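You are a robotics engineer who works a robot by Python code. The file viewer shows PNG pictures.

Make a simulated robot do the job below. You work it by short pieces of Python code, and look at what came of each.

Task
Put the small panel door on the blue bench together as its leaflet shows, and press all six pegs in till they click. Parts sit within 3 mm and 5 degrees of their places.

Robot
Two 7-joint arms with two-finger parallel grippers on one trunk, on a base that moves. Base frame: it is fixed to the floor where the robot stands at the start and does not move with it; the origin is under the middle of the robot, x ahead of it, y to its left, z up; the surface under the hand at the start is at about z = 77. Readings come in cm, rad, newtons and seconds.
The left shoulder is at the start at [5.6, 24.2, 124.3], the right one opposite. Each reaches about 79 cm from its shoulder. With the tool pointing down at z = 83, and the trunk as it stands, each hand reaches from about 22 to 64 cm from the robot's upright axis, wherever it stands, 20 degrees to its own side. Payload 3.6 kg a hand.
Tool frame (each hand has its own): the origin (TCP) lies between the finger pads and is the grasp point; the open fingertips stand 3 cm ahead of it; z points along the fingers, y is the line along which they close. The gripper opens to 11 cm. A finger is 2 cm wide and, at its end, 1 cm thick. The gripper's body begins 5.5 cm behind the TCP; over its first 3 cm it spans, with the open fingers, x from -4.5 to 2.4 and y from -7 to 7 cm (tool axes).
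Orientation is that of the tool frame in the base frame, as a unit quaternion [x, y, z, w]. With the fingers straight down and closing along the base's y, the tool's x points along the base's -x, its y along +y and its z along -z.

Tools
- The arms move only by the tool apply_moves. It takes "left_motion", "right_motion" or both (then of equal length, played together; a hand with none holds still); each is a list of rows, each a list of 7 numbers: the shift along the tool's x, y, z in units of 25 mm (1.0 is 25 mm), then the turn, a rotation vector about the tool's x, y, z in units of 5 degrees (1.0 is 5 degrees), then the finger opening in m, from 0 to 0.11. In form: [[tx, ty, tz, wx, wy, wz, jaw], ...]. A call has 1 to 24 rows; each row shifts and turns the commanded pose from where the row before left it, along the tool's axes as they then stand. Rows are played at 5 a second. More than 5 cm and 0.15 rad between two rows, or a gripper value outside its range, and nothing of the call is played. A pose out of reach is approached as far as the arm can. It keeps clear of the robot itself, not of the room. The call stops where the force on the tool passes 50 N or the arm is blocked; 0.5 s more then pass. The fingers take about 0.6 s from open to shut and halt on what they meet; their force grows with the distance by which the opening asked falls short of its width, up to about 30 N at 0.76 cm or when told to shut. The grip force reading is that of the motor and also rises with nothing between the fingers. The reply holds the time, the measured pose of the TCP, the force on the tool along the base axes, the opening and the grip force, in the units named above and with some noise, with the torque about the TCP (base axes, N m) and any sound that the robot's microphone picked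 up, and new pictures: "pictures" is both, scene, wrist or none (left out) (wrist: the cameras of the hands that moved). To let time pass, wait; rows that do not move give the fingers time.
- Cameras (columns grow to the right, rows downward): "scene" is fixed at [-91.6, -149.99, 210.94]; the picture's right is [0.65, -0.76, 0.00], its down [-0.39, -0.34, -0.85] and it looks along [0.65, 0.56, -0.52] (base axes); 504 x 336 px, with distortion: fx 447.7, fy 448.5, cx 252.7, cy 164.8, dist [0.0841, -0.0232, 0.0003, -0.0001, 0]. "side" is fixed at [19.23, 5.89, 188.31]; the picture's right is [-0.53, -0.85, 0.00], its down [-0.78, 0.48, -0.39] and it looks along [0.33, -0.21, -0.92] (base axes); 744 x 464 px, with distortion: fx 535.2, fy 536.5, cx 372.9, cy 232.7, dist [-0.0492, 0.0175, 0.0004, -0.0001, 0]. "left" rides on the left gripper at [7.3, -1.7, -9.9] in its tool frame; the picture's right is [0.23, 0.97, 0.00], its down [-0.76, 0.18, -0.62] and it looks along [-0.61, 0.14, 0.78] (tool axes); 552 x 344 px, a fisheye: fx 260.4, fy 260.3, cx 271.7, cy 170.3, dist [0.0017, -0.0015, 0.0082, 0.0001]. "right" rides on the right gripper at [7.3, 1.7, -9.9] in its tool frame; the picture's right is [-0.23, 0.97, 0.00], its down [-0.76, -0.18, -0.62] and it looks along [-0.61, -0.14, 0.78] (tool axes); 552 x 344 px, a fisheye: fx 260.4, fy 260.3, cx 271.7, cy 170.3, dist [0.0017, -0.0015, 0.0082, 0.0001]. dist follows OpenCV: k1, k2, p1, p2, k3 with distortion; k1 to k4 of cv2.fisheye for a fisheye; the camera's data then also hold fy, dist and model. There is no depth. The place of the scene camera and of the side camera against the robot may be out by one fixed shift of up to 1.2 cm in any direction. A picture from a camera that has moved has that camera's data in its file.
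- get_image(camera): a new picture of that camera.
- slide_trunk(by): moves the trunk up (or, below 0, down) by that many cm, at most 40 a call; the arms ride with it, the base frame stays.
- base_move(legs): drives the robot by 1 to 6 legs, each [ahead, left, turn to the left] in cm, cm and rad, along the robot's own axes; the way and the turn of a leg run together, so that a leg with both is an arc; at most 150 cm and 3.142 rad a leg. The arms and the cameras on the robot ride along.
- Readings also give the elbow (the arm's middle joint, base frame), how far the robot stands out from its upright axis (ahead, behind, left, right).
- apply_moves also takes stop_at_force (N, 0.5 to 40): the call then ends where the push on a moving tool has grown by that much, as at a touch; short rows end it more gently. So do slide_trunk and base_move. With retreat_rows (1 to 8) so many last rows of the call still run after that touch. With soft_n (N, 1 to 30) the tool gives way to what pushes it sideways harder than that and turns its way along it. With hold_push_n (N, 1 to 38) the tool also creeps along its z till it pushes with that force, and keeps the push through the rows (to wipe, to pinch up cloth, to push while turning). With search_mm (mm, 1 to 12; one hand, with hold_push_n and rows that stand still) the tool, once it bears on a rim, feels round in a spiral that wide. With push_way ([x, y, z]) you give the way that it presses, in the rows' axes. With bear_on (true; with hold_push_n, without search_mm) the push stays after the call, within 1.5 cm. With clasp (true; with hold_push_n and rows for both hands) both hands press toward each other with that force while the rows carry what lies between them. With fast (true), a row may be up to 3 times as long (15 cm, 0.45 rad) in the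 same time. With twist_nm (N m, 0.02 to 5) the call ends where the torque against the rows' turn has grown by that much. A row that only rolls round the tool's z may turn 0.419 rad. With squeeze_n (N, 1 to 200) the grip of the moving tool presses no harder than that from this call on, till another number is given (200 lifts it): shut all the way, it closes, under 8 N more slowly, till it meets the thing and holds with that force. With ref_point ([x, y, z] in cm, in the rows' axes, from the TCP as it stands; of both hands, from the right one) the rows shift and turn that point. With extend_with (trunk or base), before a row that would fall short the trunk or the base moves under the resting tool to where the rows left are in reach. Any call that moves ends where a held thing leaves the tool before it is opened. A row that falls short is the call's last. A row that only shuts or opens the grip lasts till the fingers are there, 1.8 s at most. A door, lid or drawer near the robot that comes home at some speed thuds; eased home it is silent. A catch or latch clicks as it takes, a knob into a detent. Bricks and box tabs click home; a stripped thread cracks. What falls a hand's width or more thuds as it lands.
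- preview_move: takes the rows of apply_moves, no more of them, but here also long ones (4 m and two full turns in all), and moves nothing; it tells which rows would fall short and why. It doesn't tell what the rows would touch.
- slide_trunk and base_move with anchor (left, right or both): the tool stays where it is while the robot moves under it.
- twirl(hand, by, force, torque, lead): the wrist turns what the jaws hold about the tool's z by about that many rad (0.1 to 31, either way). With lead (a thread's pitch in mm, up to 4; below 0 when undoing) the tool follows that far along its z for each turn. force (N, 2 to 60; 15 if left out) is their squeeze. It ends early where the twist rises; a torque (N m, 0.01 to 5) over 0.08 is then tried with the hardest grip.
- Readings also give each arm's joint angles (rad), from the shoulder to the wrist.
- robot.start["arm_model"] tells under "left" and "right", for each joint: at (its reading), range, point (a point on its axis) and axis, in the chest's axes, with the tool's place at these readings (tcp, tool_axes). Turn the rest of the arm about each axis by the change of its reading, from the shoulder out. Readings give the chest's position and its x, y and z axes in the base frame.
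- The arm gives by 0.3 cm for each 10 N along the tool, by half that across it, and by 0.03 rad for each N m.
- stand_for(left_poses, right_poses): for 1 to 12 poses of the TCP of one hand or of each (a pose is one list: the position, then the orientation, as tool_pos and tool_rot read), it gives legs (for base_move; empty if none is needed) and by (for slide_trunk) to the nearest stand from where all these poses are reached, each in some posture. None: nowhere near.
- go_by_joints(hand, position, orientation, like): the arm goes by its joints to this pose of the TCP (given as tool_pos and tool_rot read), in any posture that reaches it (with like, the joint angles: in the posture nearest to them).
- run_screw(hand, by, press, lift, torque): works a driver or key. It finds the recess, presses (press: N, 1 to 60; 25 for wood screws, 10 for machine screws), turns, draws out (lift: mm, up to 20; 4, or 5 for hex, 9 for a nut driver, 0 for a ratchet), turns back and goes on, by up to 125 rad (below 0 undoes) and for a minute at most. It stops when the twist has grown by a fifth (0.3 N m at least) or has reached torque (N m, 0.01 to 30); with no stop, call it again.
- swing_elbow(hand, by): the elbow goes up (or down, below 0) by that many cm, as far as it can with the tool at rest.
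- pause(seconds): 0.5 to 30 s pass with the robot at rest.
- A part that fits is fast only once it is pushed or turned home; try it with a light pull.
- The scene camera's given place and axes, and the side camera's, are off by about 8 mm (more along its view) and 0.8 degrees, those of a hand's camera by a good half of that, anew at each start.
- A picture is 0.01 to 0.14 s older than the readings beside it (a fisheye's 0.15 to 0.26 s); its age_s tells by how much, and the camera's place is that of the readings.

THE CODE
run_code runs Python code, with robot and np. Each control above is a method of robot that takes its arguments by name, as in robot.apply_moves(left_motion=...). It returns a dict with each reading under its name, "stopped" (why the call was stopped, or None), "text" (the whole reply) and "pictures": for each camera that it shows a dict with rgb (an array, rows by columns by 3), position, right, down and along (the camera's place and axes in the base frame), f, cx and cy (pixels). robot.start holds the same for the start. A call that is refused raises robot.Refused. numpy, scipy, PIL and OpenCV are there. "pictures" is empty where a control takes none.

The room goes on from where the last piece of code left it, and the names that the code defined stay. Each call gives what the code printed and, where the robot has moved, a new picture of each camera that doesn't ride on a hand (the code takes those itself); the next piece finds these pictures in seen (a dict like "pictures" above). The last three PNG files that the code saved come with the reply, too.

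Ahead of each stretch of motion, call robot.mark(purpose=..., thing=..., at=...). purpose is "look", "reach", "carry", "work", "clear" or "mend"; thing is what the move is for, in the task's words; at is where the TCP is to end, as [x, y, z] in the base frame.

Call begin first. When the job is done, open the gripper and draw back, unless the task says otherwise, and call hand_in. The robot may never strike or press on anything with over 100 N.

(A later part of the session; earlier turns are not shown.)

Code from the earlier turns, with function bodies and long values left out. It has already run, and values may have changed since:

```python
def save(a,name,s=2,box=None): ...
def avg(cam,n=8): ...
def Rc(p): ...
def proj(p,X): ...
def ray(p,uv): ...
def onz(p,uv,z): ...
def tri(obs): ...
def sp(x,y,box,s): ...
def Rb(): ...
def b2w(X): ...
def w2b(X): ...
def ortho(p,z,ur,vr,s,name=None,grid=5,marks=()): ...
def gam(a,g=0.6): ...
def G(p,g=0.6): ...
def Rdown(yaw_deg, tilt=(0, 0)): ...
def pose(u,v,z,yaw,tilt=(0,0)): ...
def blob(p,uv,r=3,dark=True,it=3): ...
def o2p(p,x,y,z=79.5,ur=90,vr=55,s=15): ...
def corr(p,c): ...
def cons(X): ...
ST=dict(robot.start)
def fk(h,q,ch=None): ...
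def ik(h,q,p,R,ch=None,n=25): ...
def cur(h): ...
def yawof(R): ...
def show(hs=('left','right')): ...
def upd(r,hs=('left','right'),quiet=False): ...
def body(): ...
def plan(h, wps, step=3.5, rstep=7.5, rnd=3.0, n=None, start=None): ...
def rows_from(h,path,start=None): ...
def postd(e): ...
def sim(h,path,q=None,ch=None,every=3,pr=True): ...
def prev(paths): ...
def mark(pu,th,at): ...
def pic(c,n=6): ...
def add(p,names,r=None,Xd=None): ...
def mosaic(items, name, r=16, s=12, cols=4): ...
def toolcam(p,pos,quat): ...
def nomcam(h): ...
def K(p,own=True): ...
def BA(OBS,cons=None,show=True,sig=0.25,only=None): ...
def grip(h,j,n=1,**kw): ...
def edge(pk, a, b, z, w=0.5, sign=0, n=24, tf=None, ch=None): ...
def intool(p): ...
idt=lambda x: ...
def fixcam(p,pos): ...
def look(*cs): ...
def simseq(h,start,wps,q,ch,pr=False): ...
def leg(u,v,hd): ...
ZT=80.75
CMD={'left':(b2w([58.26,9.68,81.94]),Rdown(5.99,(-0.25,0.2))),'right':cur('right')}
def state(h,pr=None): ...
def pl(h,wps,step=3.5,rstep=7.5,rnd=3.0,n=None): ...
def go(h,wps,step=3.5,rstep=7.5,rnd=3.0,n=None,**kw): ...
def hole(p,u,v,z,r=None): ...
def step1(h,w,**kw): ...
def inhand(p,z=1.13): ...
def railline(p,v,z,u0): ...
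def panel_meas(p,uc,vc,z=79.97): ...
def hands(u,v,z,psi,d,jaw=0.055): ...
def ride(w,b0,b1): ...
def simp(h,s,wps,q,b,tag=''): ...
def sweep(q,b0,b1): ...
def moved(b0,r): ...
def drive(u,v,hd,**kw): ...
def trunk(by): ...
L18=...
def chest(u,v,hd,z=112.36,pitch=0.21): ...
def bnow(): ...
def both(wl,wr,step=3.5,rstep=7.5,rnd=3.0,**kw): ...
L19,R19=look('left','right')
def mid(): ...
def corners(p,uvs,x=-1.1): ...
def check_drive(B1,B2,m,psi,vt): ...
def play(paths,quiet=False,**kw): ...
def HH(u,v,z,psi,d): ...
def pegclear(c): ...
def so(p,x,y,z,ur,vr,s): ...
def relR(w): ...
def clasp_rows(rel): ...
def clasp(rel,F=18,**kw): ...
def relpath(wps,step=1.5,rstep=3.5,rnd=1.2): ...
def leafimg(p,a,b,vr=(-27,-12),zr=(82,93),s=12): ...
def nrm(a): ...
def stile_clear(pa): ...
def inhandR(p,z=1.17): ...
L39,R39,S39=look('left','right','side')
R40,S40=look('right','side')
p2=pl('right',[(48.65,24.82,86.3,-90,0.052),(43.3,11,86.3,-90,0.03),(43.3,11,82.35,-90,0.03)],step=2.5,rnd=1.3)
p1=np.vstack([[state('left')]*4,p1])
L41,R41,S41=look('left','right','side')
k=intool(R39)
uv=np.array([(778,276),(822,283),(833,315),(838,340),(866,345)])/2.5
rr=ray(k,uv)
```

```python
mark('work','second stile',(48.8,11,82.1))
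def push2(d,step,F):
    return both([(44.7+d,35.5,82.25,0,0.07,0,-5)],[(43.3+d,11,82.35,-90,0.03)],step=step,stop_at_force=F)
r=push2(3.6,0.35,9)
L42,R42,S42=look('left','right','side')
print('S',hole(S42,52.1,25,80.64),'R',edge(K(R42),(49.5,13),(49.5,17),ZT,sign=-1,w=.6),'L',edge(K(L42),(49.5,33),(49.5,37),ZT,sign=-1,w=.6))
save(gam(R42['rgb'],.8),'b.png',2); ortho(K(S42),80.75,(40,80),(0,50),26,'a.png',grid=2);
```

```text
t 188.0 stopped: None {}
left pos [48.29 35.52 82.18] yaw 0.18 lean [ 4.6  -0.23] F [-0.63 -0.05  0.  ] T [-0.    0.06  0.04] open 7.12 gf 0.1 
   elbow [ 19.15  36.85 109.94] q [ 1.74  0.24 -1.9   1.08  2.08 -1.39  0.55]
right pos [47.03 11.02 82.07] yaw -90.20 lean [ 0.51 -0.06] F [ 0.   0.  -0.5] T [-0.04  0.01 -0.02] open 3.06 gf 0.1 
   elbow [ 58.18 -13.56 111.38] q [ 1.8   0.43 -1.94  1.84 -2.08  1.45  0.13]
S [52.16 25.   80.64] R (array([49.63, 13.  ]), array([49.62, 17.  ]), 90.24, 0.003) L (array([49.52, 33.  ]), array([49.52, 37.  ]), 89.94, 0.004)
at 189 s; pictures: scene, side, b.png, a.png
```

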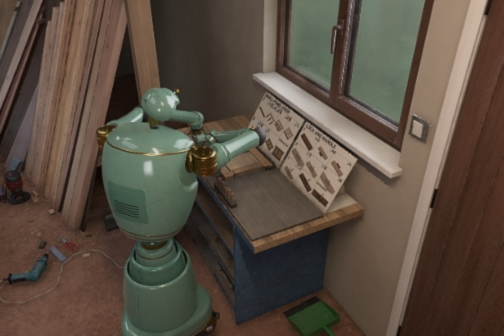

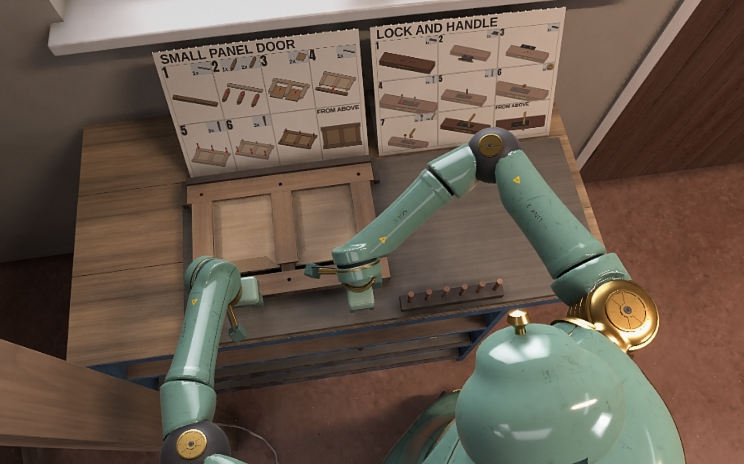

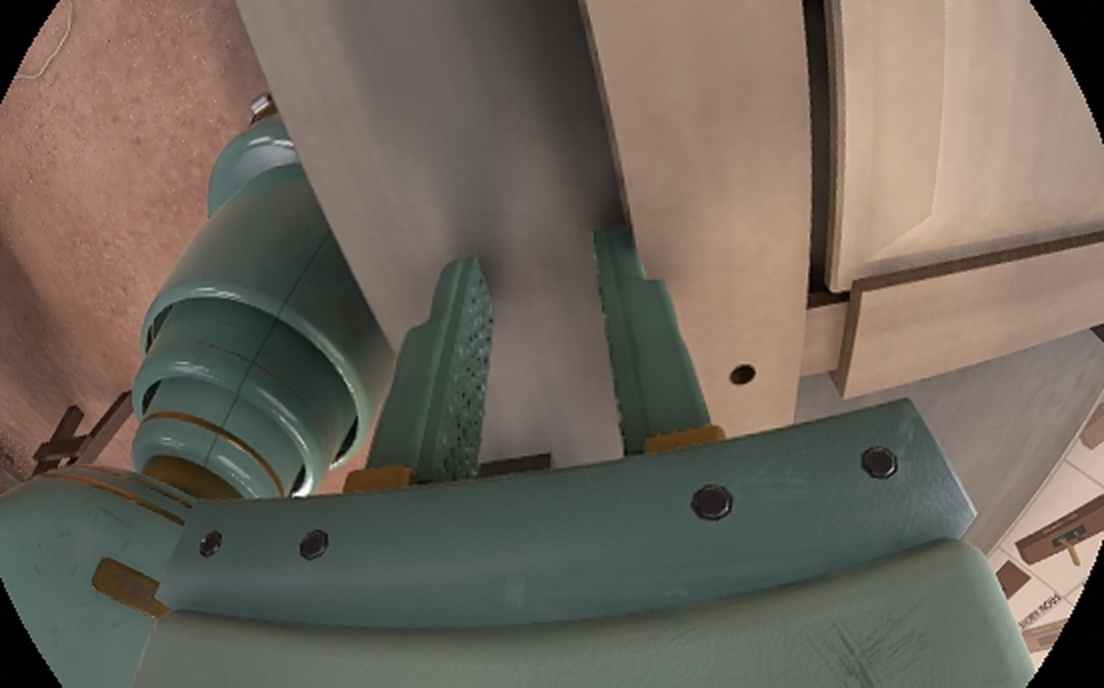

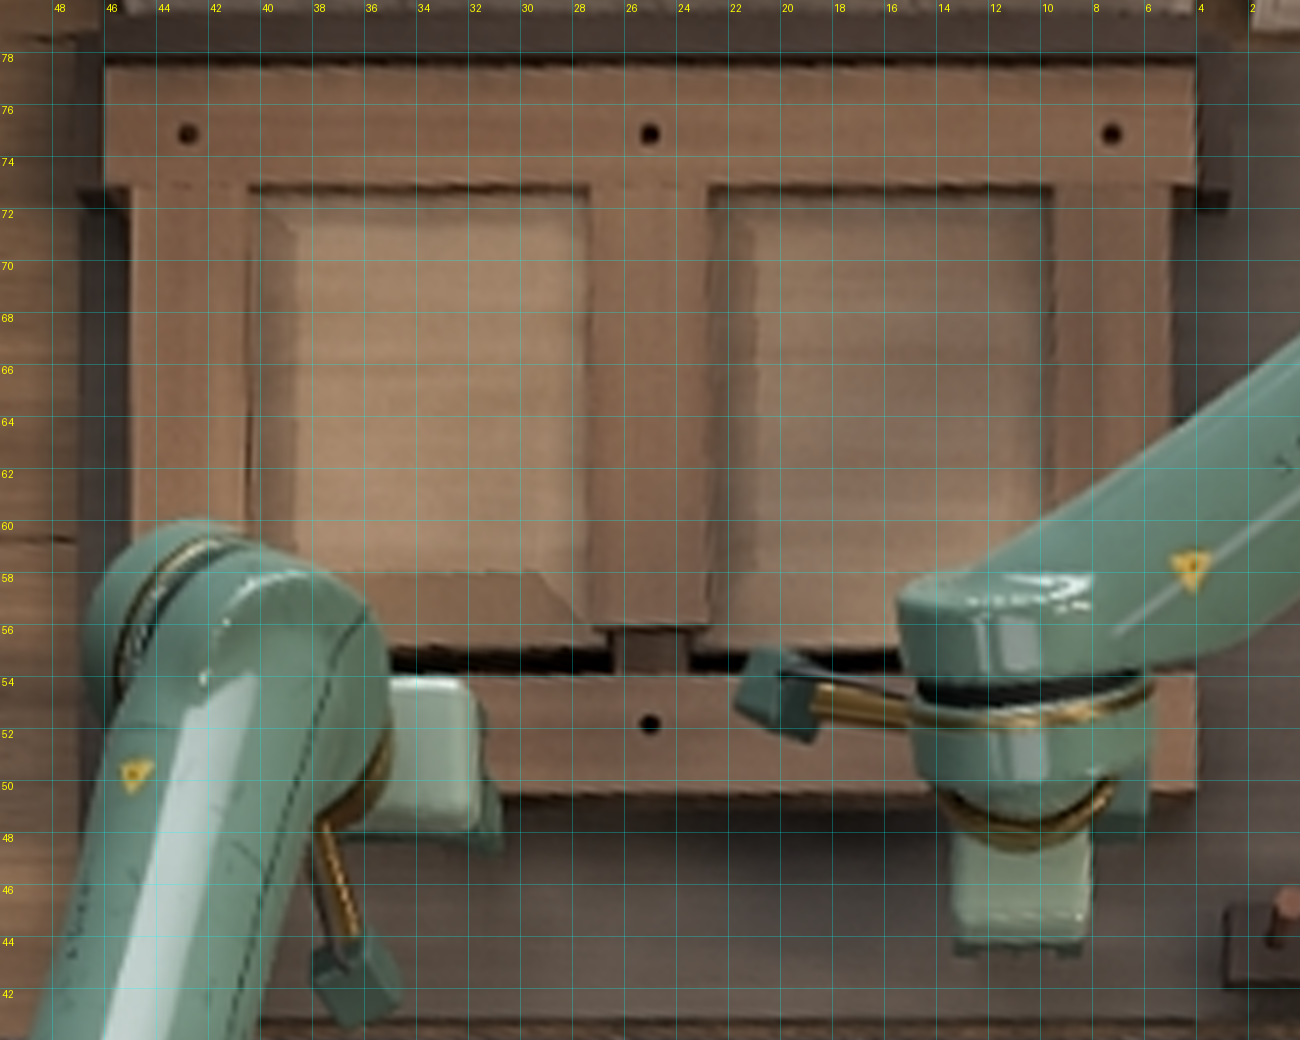

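```python
r=push2(5.9,0.3,18)
L43,R43,S43=look('left','right','side'); show()
print('S',hole(S43,54,25,80.64),hole(S43,74.8,42.75,80.64),hole(S43,74.8,25,80.64),hole(S43,74.8,7.2,80.64),'R',edge(K(R43),(51.4,13),(51.4,17),ZT,sign=-1,w=.6),'L',edge(K(L43),(51.4,33),(51.4,37),ZT,sign=-1,w=.6))
save(gam(R43['rgb'],.8),'b.png',2); ortho(K(S43),80.75,(40,80),(0,50),26,'a.png',grid=2); save(gam(L19['rgb'],.7),'c.png',7,(60,10,200,200))
```

```text
t 190.9 stopped: None {}
left pos [50.32 35.77 82.14] yaw 0.05 lean [4.2  0.03] F [-9.35 -0.48  0.7 ] T [ 0.01  0.28 -0.09] open 7.14 gf 0.1 
   elbow [ 20.8   34.76 108.62] q [ 1.71  0.14 -1.87  0.89  2.11 -1.44  0.47]
right pos [48.93 11.03 82.19] yaw -90.10 lean [ 0.19 -0.13] F [-7.19  1.09 -0.1 ] T [-0.06  0.18  0.04] open 2.95 gf 0.1 
   elbow [ 58.6  -14.31 111.49] q [ 1.8   0.46 -1.94  1.79 -2.05  1.44  0.05]
left pos [50.26 35.64 82.17] yaw 0.06 lean [4.09 0.01] F [-11.43   0.6    0.1 ] T [-0.    0.31 -0.08] open 7.12 gf 0.0 
   elbow [ 21.41  34.26 108.92] q [ 1.71  0.14 -1.87  0.89  2.12 -1.44  0.48]
right pos [48.93 11.02 82.19] yaw -90.10 lean [ 0.19 -0.13] F [-6.58  0.15  0.2 ] T [-0.02  0.14  0.06] open 2.94 gf 0.0 
   elbow [ 58.6  -14.31 111.49] q [ 1.8   0.46 -1.94  1.79 -2.05  1.44  0.05]
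S [54.05 25.07 80.64] [74.88 42.8  80.64] [74.88 25.01 80.64] [74.88  7.23 80.64] R (array([51.44, 13.  ]), array([51.45, 17.  ]), 89.84, 0.013) L (array([51.52, 33.  ]), array([51.52, 37.  ]), 89.94, 0.004)
at 191 s; pictures: scene, side, b.png, a.png, c.png
```

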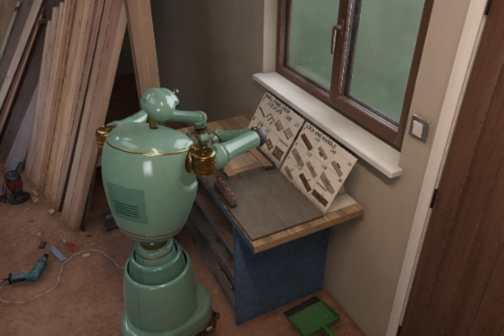

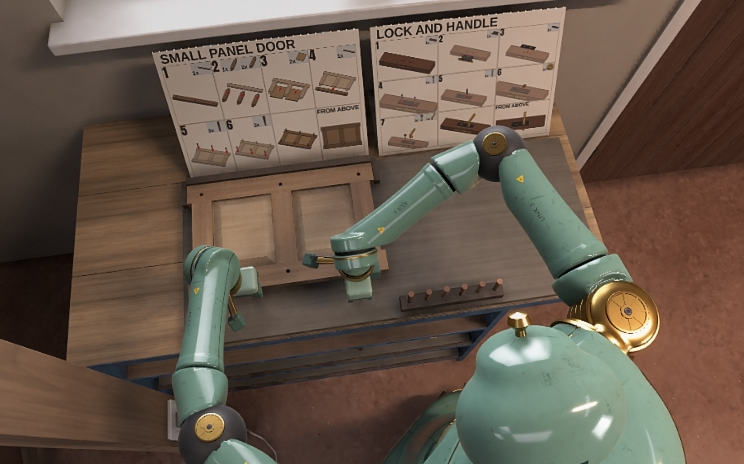

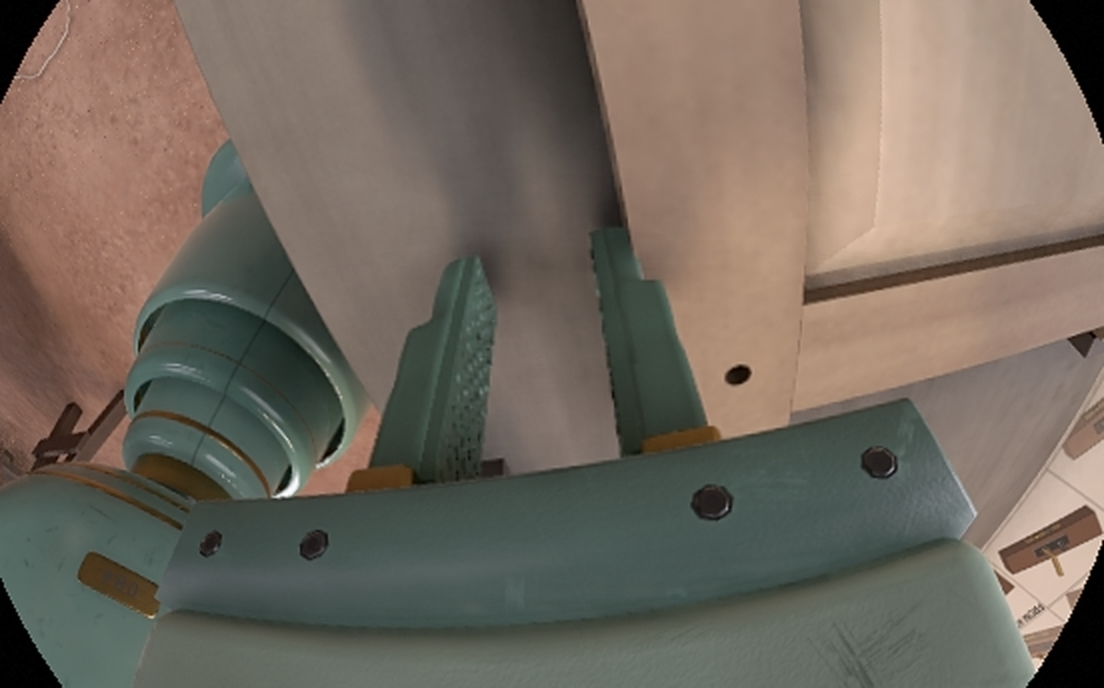

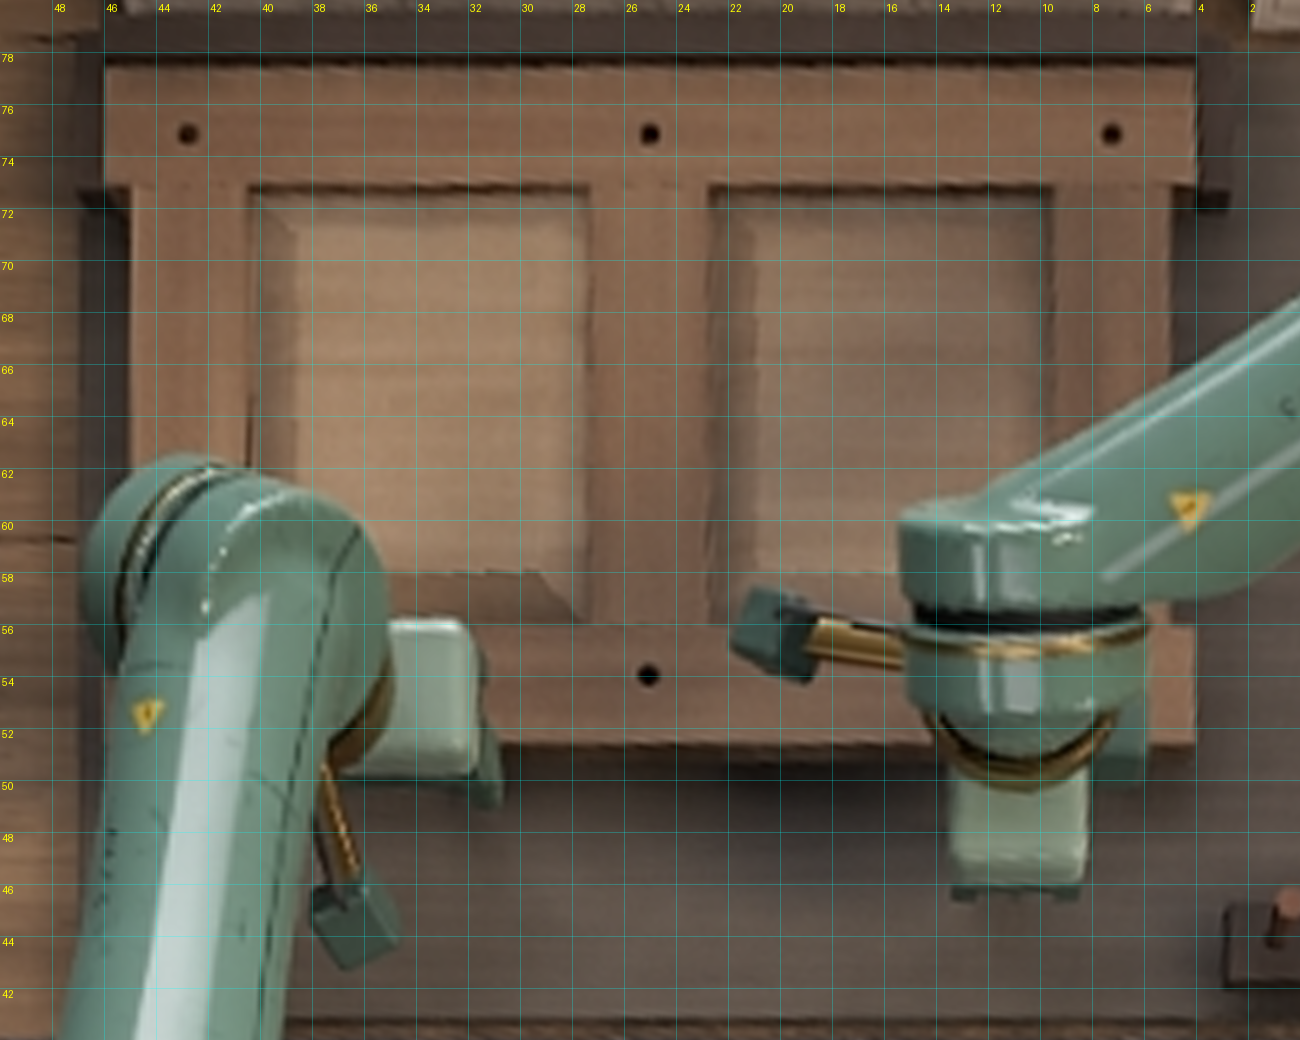

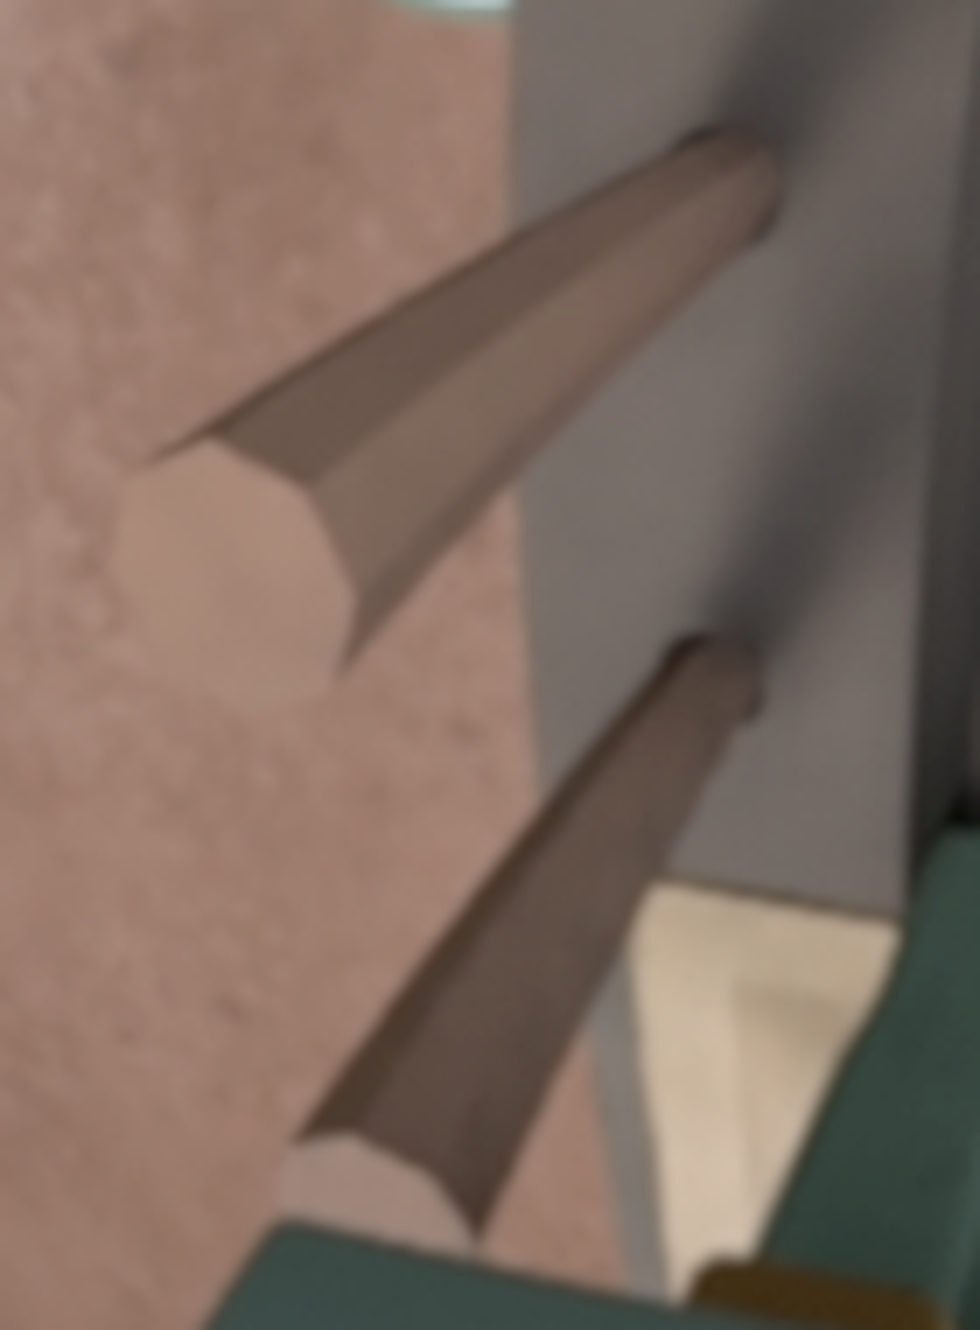

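```python
mark('reach','peg',(43.85,0.94,85.6))
go('right',[(47.8,10.8,82.7,-90,0.03),(43.85,4.2,85.8,-90,0.03)],step=2,rnd=1)
R44,S44=look('right','side')
print(hole(S44,54,7.2,80.64),hole(S44,54,25,80.64))
save(gam(R44['rgb'],.8),'b.png',2.5); ortho(G(K(R44),.8),85.83,(40,48),(-6,4),80,'a.png',grid=1);
```

```text
t 193.8 stopped: None {}
right pos [43.87  4.17 85.46] yaw -90.10 lean [0.57 0.03] F [-0.6  0.4  0.4] T [ 0.02  0.01 -0.01] open 3.08 gf 0.0 
   elbow [ 59.53 -18.73 113.48] q [ 1.87  0.59 -1.94  2.18 -2.14  1.51  0.27]
[54.07  7.4  80.64] [54.05 25.07 80.64]
at 194 s; pictures: scene, side, b.png, a.png
```

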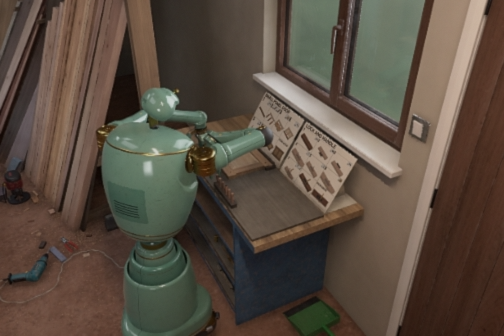

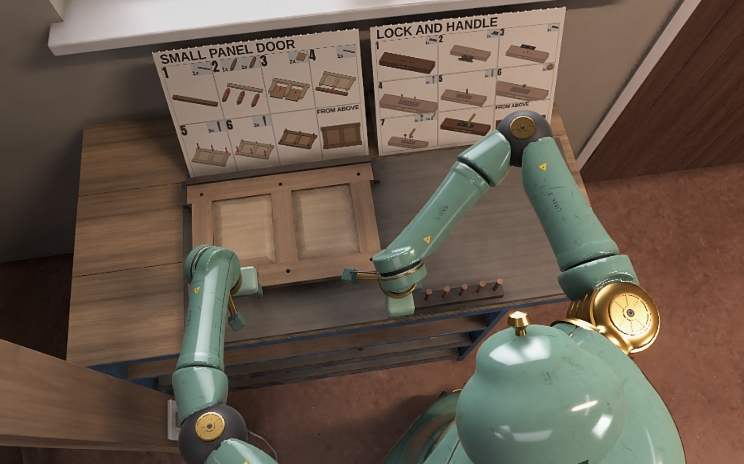

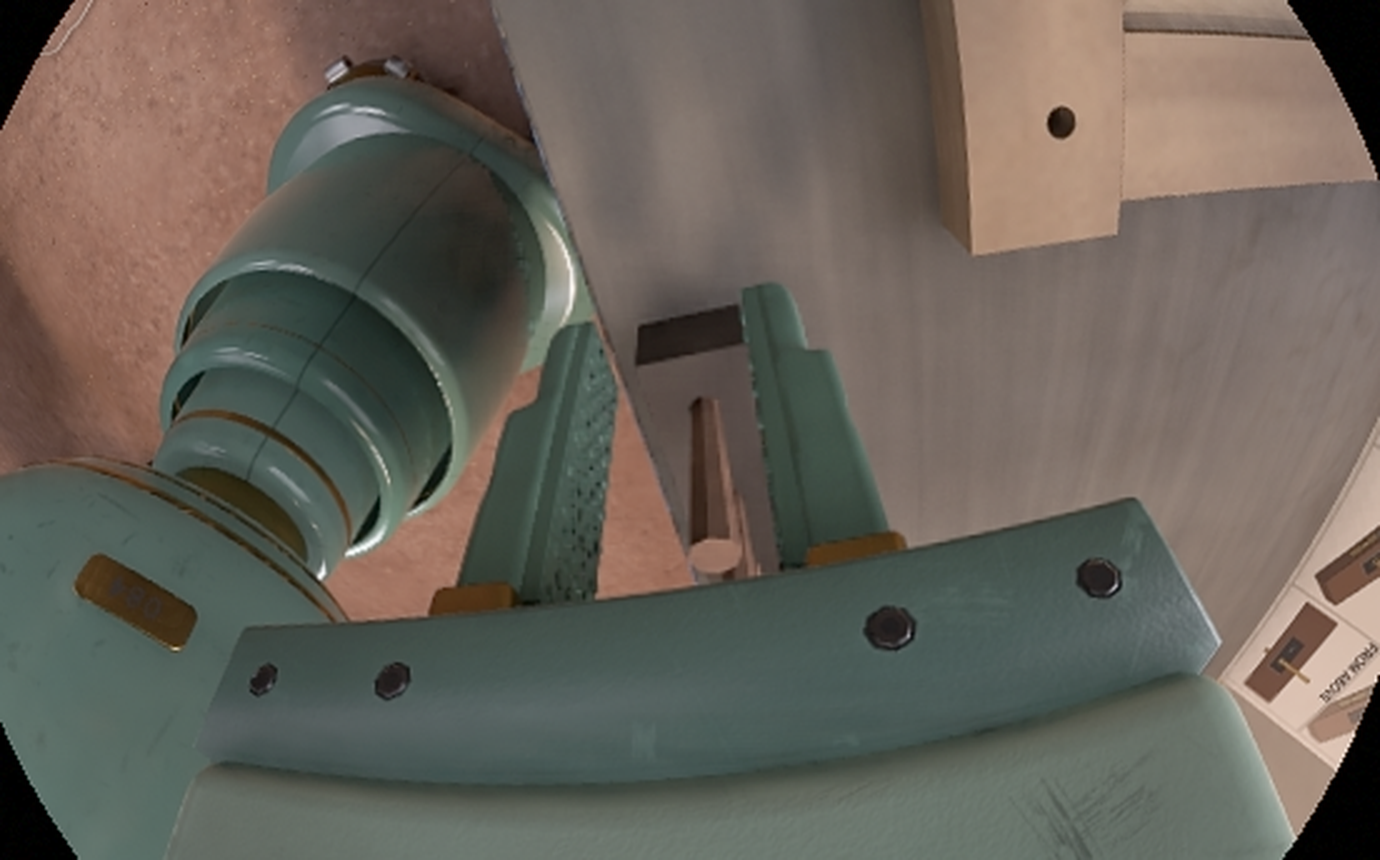

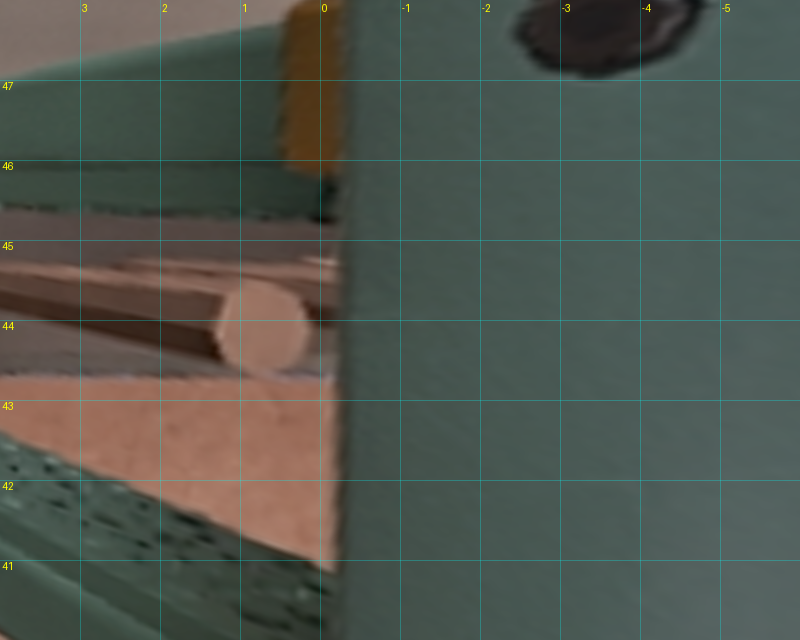

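```python
def sync(h): CMD[h]=(cur(h)[0],CMD[h][1])
CMD['right']=cur('right')
go('right',[(43.88,0.9,85.6,-112.5,0.025)],step=2)
R45=look('right')
grip('right',0.0)
R46=look('right'); show(['right']); GP=w2b(ST['right_tool_pos'])
mark('carry','peg',(74.88,7.23,88.5))
pa=pl('right',[(43.88,0.9,89.3,-112.5,0),(48,2,90,-112.5,0),(74.88,7.23,90,-112.5,0),(74.88,7.23,88.7,-112.5,0)],step=3,rnd=1.2); sim('right',pa,every=5)
print(robot.preview_move(right_motion=rows_from('right',pa,CMD['right']))['text'])
save(np.hstack([gam(R45['rgb'][60:240,200:360],.8),gam(R46['rgb'][60:240,200:360],.8)]),'a.png',4.5)
ortho(G(K(L18),.8),86,(41,47),(-20,-10),80,'b.png',grid=1);
```

```text
t 195.9 stopped: None {}
right pos [43.93  1.   85.76] yaw -112.43 lean [ 0.08 -0.24] F [-0.43  0.25 -0.4 ] T [ 0.01 -0.01  0.01] open 2.48 gf 0.1 
   elbow [ 59.75 -22.07 112.71] q [ 1.84  0.71 -1.91  2.29 -2.2   1.57  0.64]
t 197.0 stopped: None {'left_mean force': [-11.31, 4.76, -0.16], 'right_mean force': [-0.4, 0.0, 0.32]}
right pos [43.95  1.03 85.77] yaw -112.54 lean [-0.24 -0.08] F [-0.92 -0.39 -0.1 ] T [0.01 0.01 0.01] open 0.97 gf 30.0 
   elbow [ 59.97 -21.93 112.36] q [ 1.83  0.71 -1.91  2.28 -2.2   1.57  0.63]
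right pos [43.95  1.03 85.77] yaw -112.54 lean [-0.24 -0.08] F [-1.25 -0.64 -0.2 ] T [-0.01  0.03  0.01] open 0.97 gf 30.3 
   elbow [ 59.97 -21.93 112.36] q [ 1.83  0.71 -1.91  2.28 -2.2   1.57  0.63]
4 [  51.21    2.63   90.   -112.5 ] q [ 1.95  0.78 -1.88  2.09 -2.04  1.6   0.32] err 0.00 elbow [ 59.56 -24.33 115.47] post 84
9 [  65.07    5.32   90.   -112.5 ] q [ 1.94  0.72 -1.92  1.55 -1.91  1.59 -0.17] err 0.00 elbow [ 59.54 -22.37 115.37] post 83
14 [  74.88    7.23   88.7  -112.5 ] q [ 1.85  0.52 -1.93  0.94 -1.81  1.61 -0.59] err 0.01 elbow [ 58.75 -16.15 113.3 ] post 76
every row is in reach
at 198 s; pictures: scene, side, a.png, b.png
```

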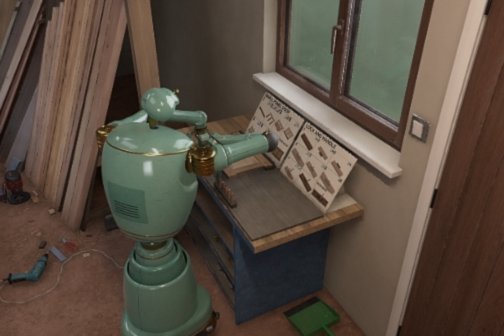

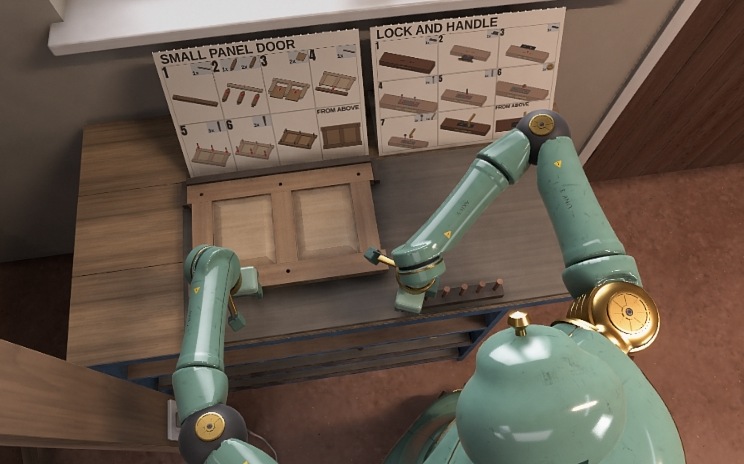

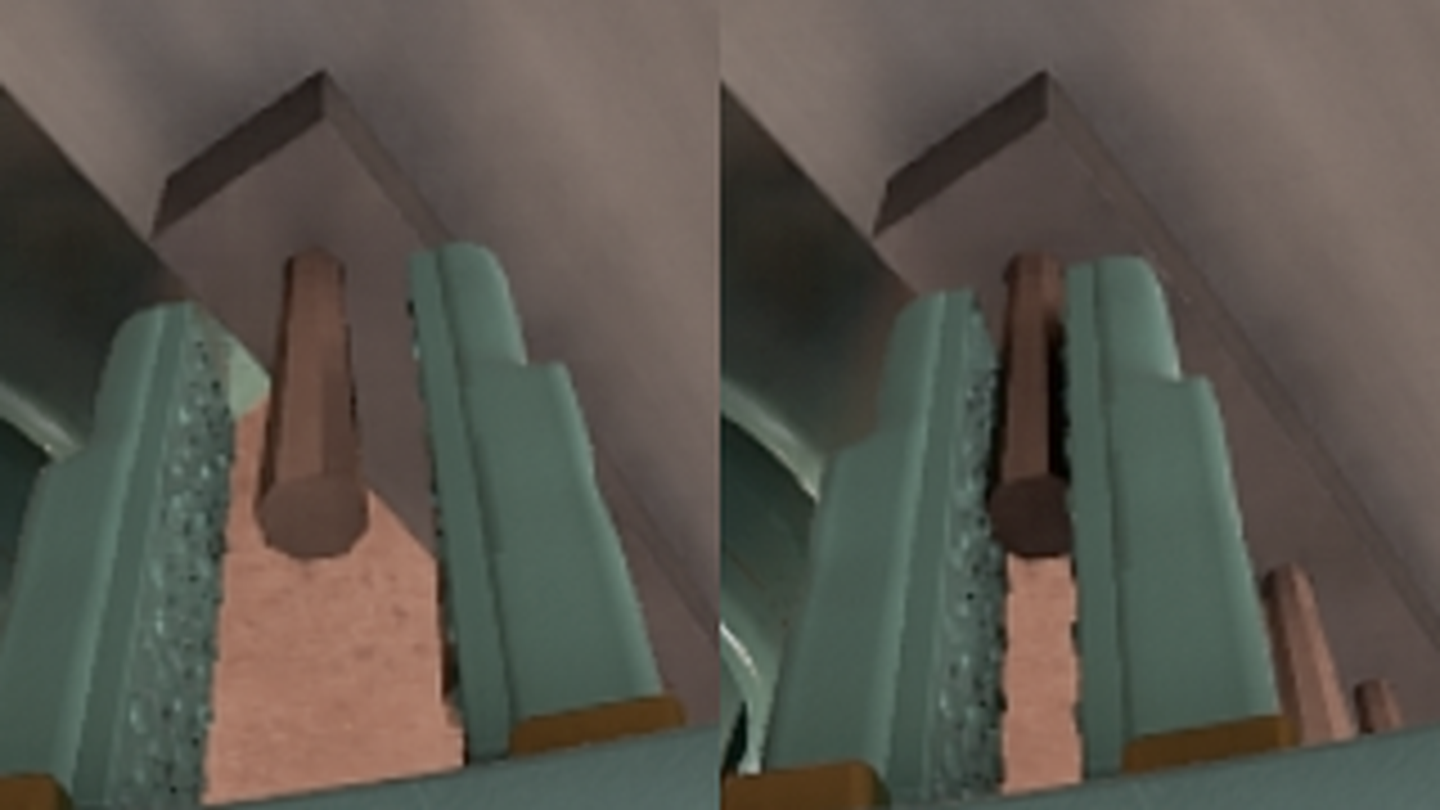

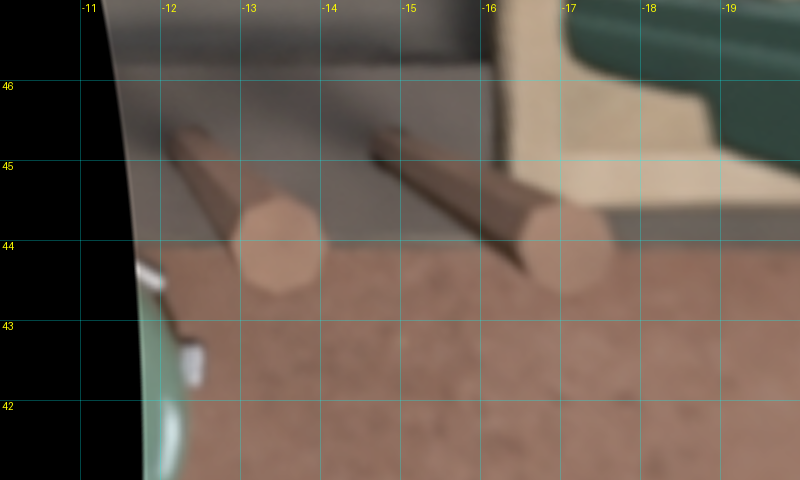

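```python
go('right',[(43.86,0.88,89.5,-112.5,0)],step=1.5)
assert ST['right_contact_force'][2]>-1.5 and np.abs(ST['right_ft_torque']).max()<0.06
R47=pic('right'); fixcam(R47,ST['right_tool_pos'])
go('right',[(74.88,7.23,89.8,-112.5,0),(74.88,7.23,88.5,-112.5,0)],step=3.3,rnd=1)
L48,R48,S48=look('left','right','side')
save(np.hstack([gam(R47['rgb'][60:220,210:340],.8),gam(R48['rgb'][60:220,210:340],.8)]),'a.png',5.5)
save(gam(S48['rgb'],.8),'b.png',14,(320,125,400,195)); save(gam(R48['rgb'],.8),'c.png',2)
```

```text
t 198.9 stopped: None {}
right pos [43.83  0.89 89.64] yaw -112.54 lean [-0.16 -0.16] F [-0.96 -0.3   1.  ] T [0.   0.   0.01] open 0.97 gf 30.2 
   elbow [ 59.34 -22.51 114.66] q [ 1.92  0.73 -1.85  2.31 -2.11  1.63  0.59]
t 201.7 stopped: None {}
right pos [74.95  7.37 88.39] yaw -112.54 lean [-0.16 -0.16] F [ 0.79  0.44 -0.1 ] T [ 0.   -0.01  0.01] open 0.97 gf 29.8 
   elbow [ 58.83 -15.86 113.04] q [ 1.85  0.51 -1.92  0.92 -1.81  1.62 -0.6 ]
at 202 s; pictures: scene, side, a.png, b.png, c.png
```

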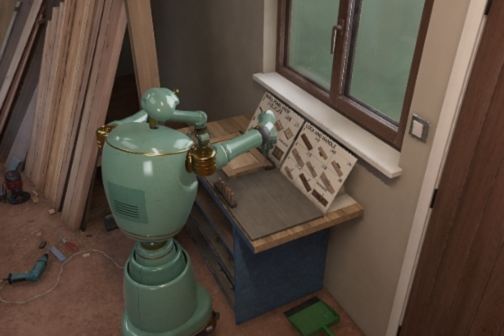

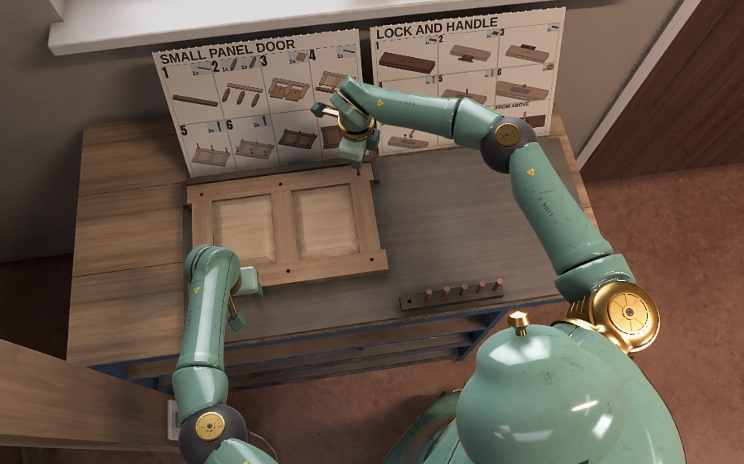

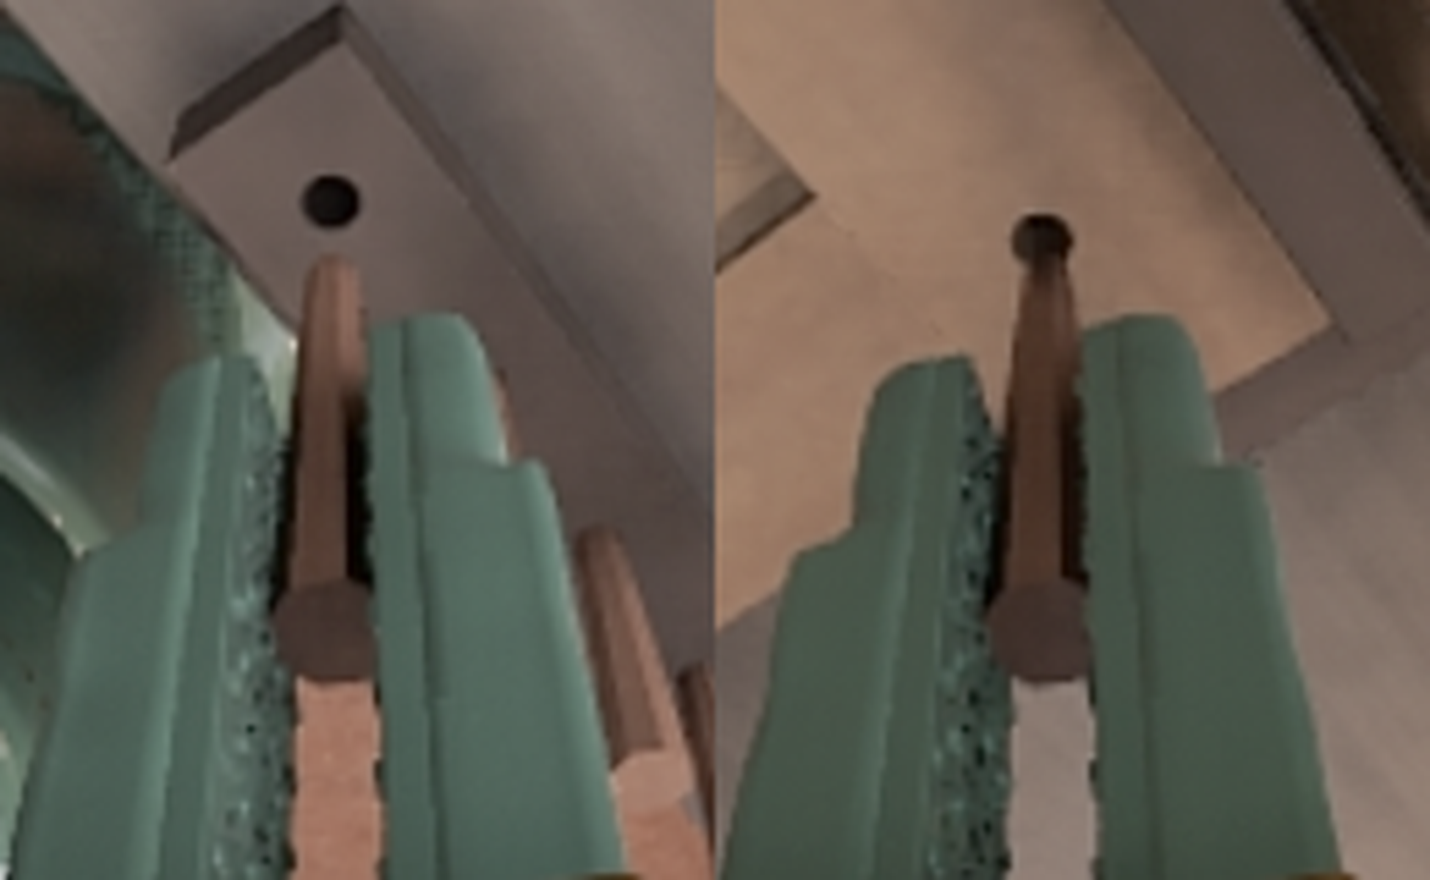

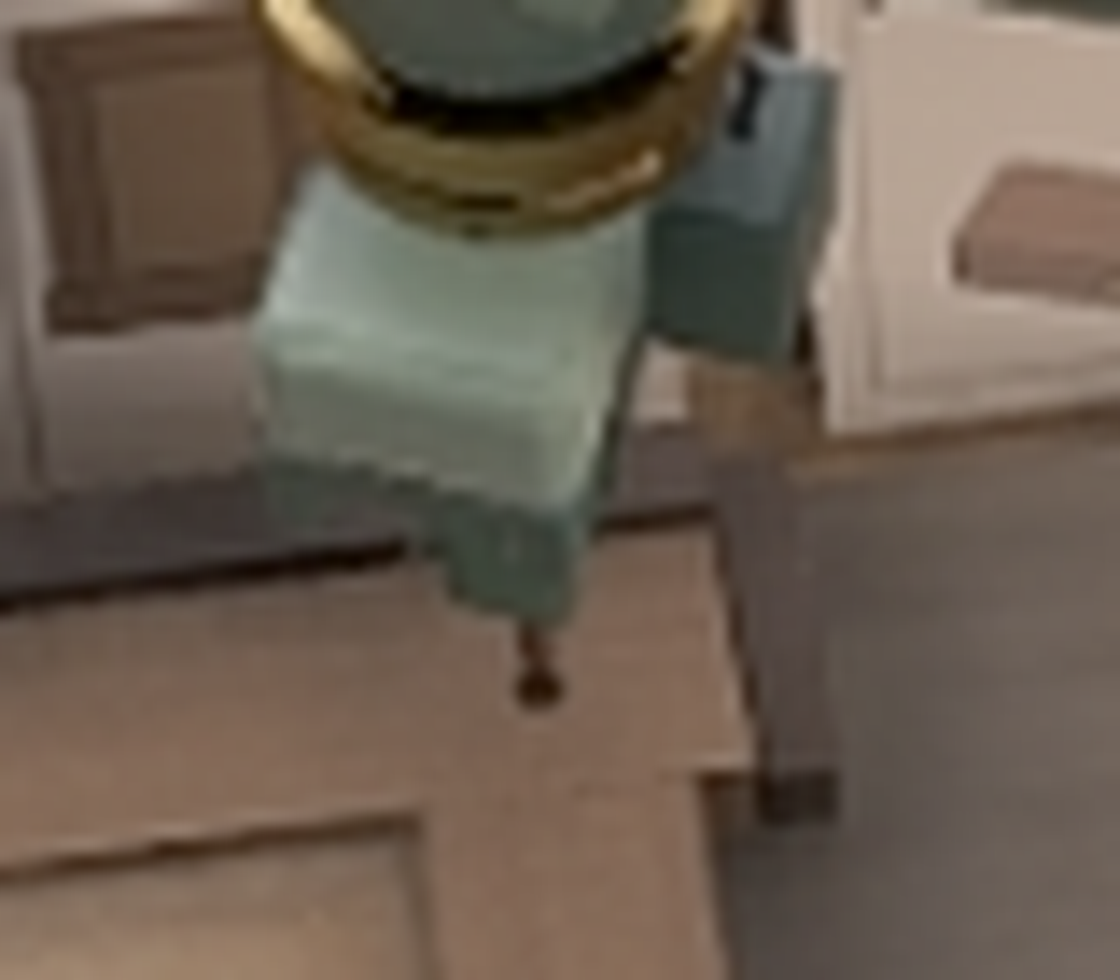

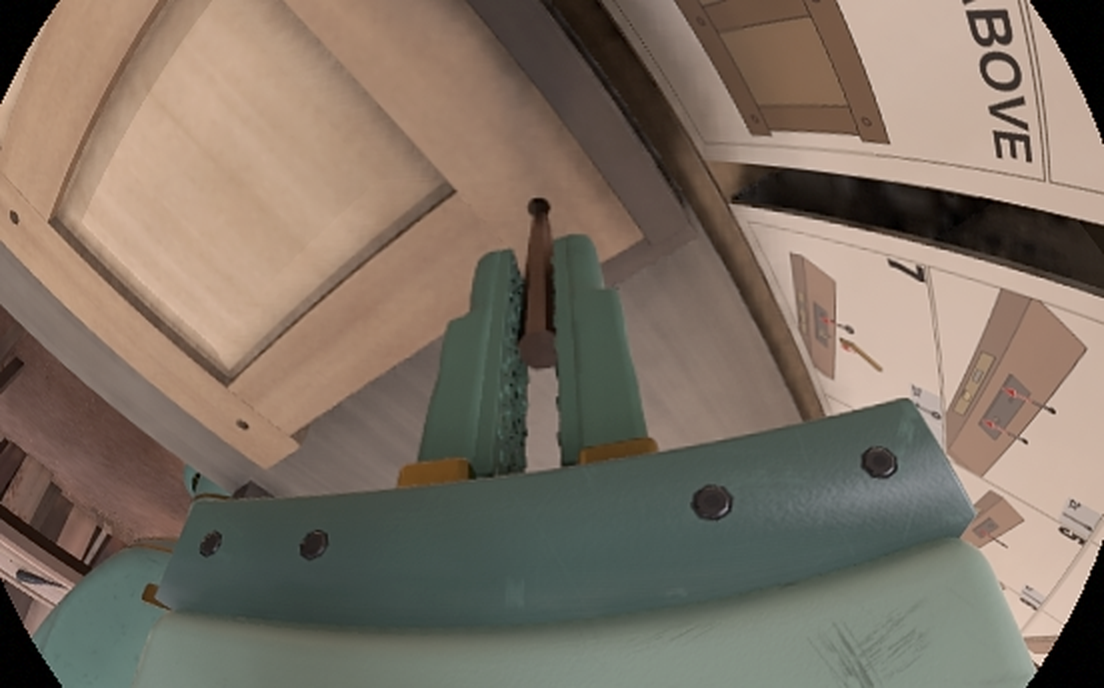

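```python
tipuv=sp(333,269,(210,60),5.5); holeuv=sp(1042-715,239,(210,60),5.5)
tt=onz(intool(R47),tipuv,7.05); print('tip in tool',tt)
zt=ST['right_tool_pos'][2]-7.05
tp=w2b(onz(K(R48),tipuv,zt)); hp=w2b(onz(K(R48),holeuv,ZT)); print(tp,hp,hp-tp)
s=state('right'); e=hp-tp; assert np.abs(e[:2]).max()<0.4
U,V=s[0]+e[0],s[1]+e[1]
mark('work','peg',(74.88,7.23,85.8))
r=go('right',[(U,V,88.1,-112.5,0),(U,V,85.0,-112.5,0)],step=0.3,rnd=0.15,stop_at_force=15); print(r['text'][-500:])
R49=look('right'); show(['right'])
save(np.hstack([gam(R46['rgb'][60:220,210:340],.8),gam(R49['rgb'][60:220,210:340],.8)]),'a.png',5.5)
```

```text
tip in tool [-0.21 -0.06  7.05]
[74.75  7.19 81.36] [74.77  7.35 80.75] [ 0.02  0.16 -0.61]
t 205.3 stopped: None {}
right pos [75.04  7.45 85.7 ] yaw -112.54 lean [-0.16 -0.  ] F [-0.62 -0.59 12.9 ] T [-0.01  0.01  0.01] open 0.97 gf 29.9 
   elbow [ 58.67 -15.25 111.13] q [ 1.78  0.49 -1.91  0.88 -1.81  1.57 -0.59]
torque: [-0.01, 0.01, 0.01]
right_opening: 0.97
right_grasp_force: 29.9
right_joint angles: [1.785, 0.49, -1.911, 0.881, -1.808, 1.567, -0.595]
right_elbow: [48.11, -36.88, 111.13]
right joints allow a turn about the tool's z of: [3.665, -2.269]
trunk travel left (down, up): [-23.8, 52.5]
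robot x, y, heading: [0.73, -12.76, 0.281]
stands out: [75.1, 32.1, 33.4, 43.4]
chest position: [8.05, -10.5, 112.52]
chest axes: [[0.9392, 0.2739, -0.2071], [-0.2802, 0.9599, -0.0011], [0.1986, 0.059, 0.9783]]
right pos [75.03  7.45 85.69] yaw -112.54 lean [-0.16 -0.  ] F [ 0.53  0.55 12.9 ] T [-0.04  0.03  0.  ] open 0.98 gf 30.1 
   elbow [ 58.67 -15.25 111.13] q [ 1.78  0.49 -1.91  0.88 -1.81  1.57 -0.59]
at 206 s; pictures: scene, side, a.png
```

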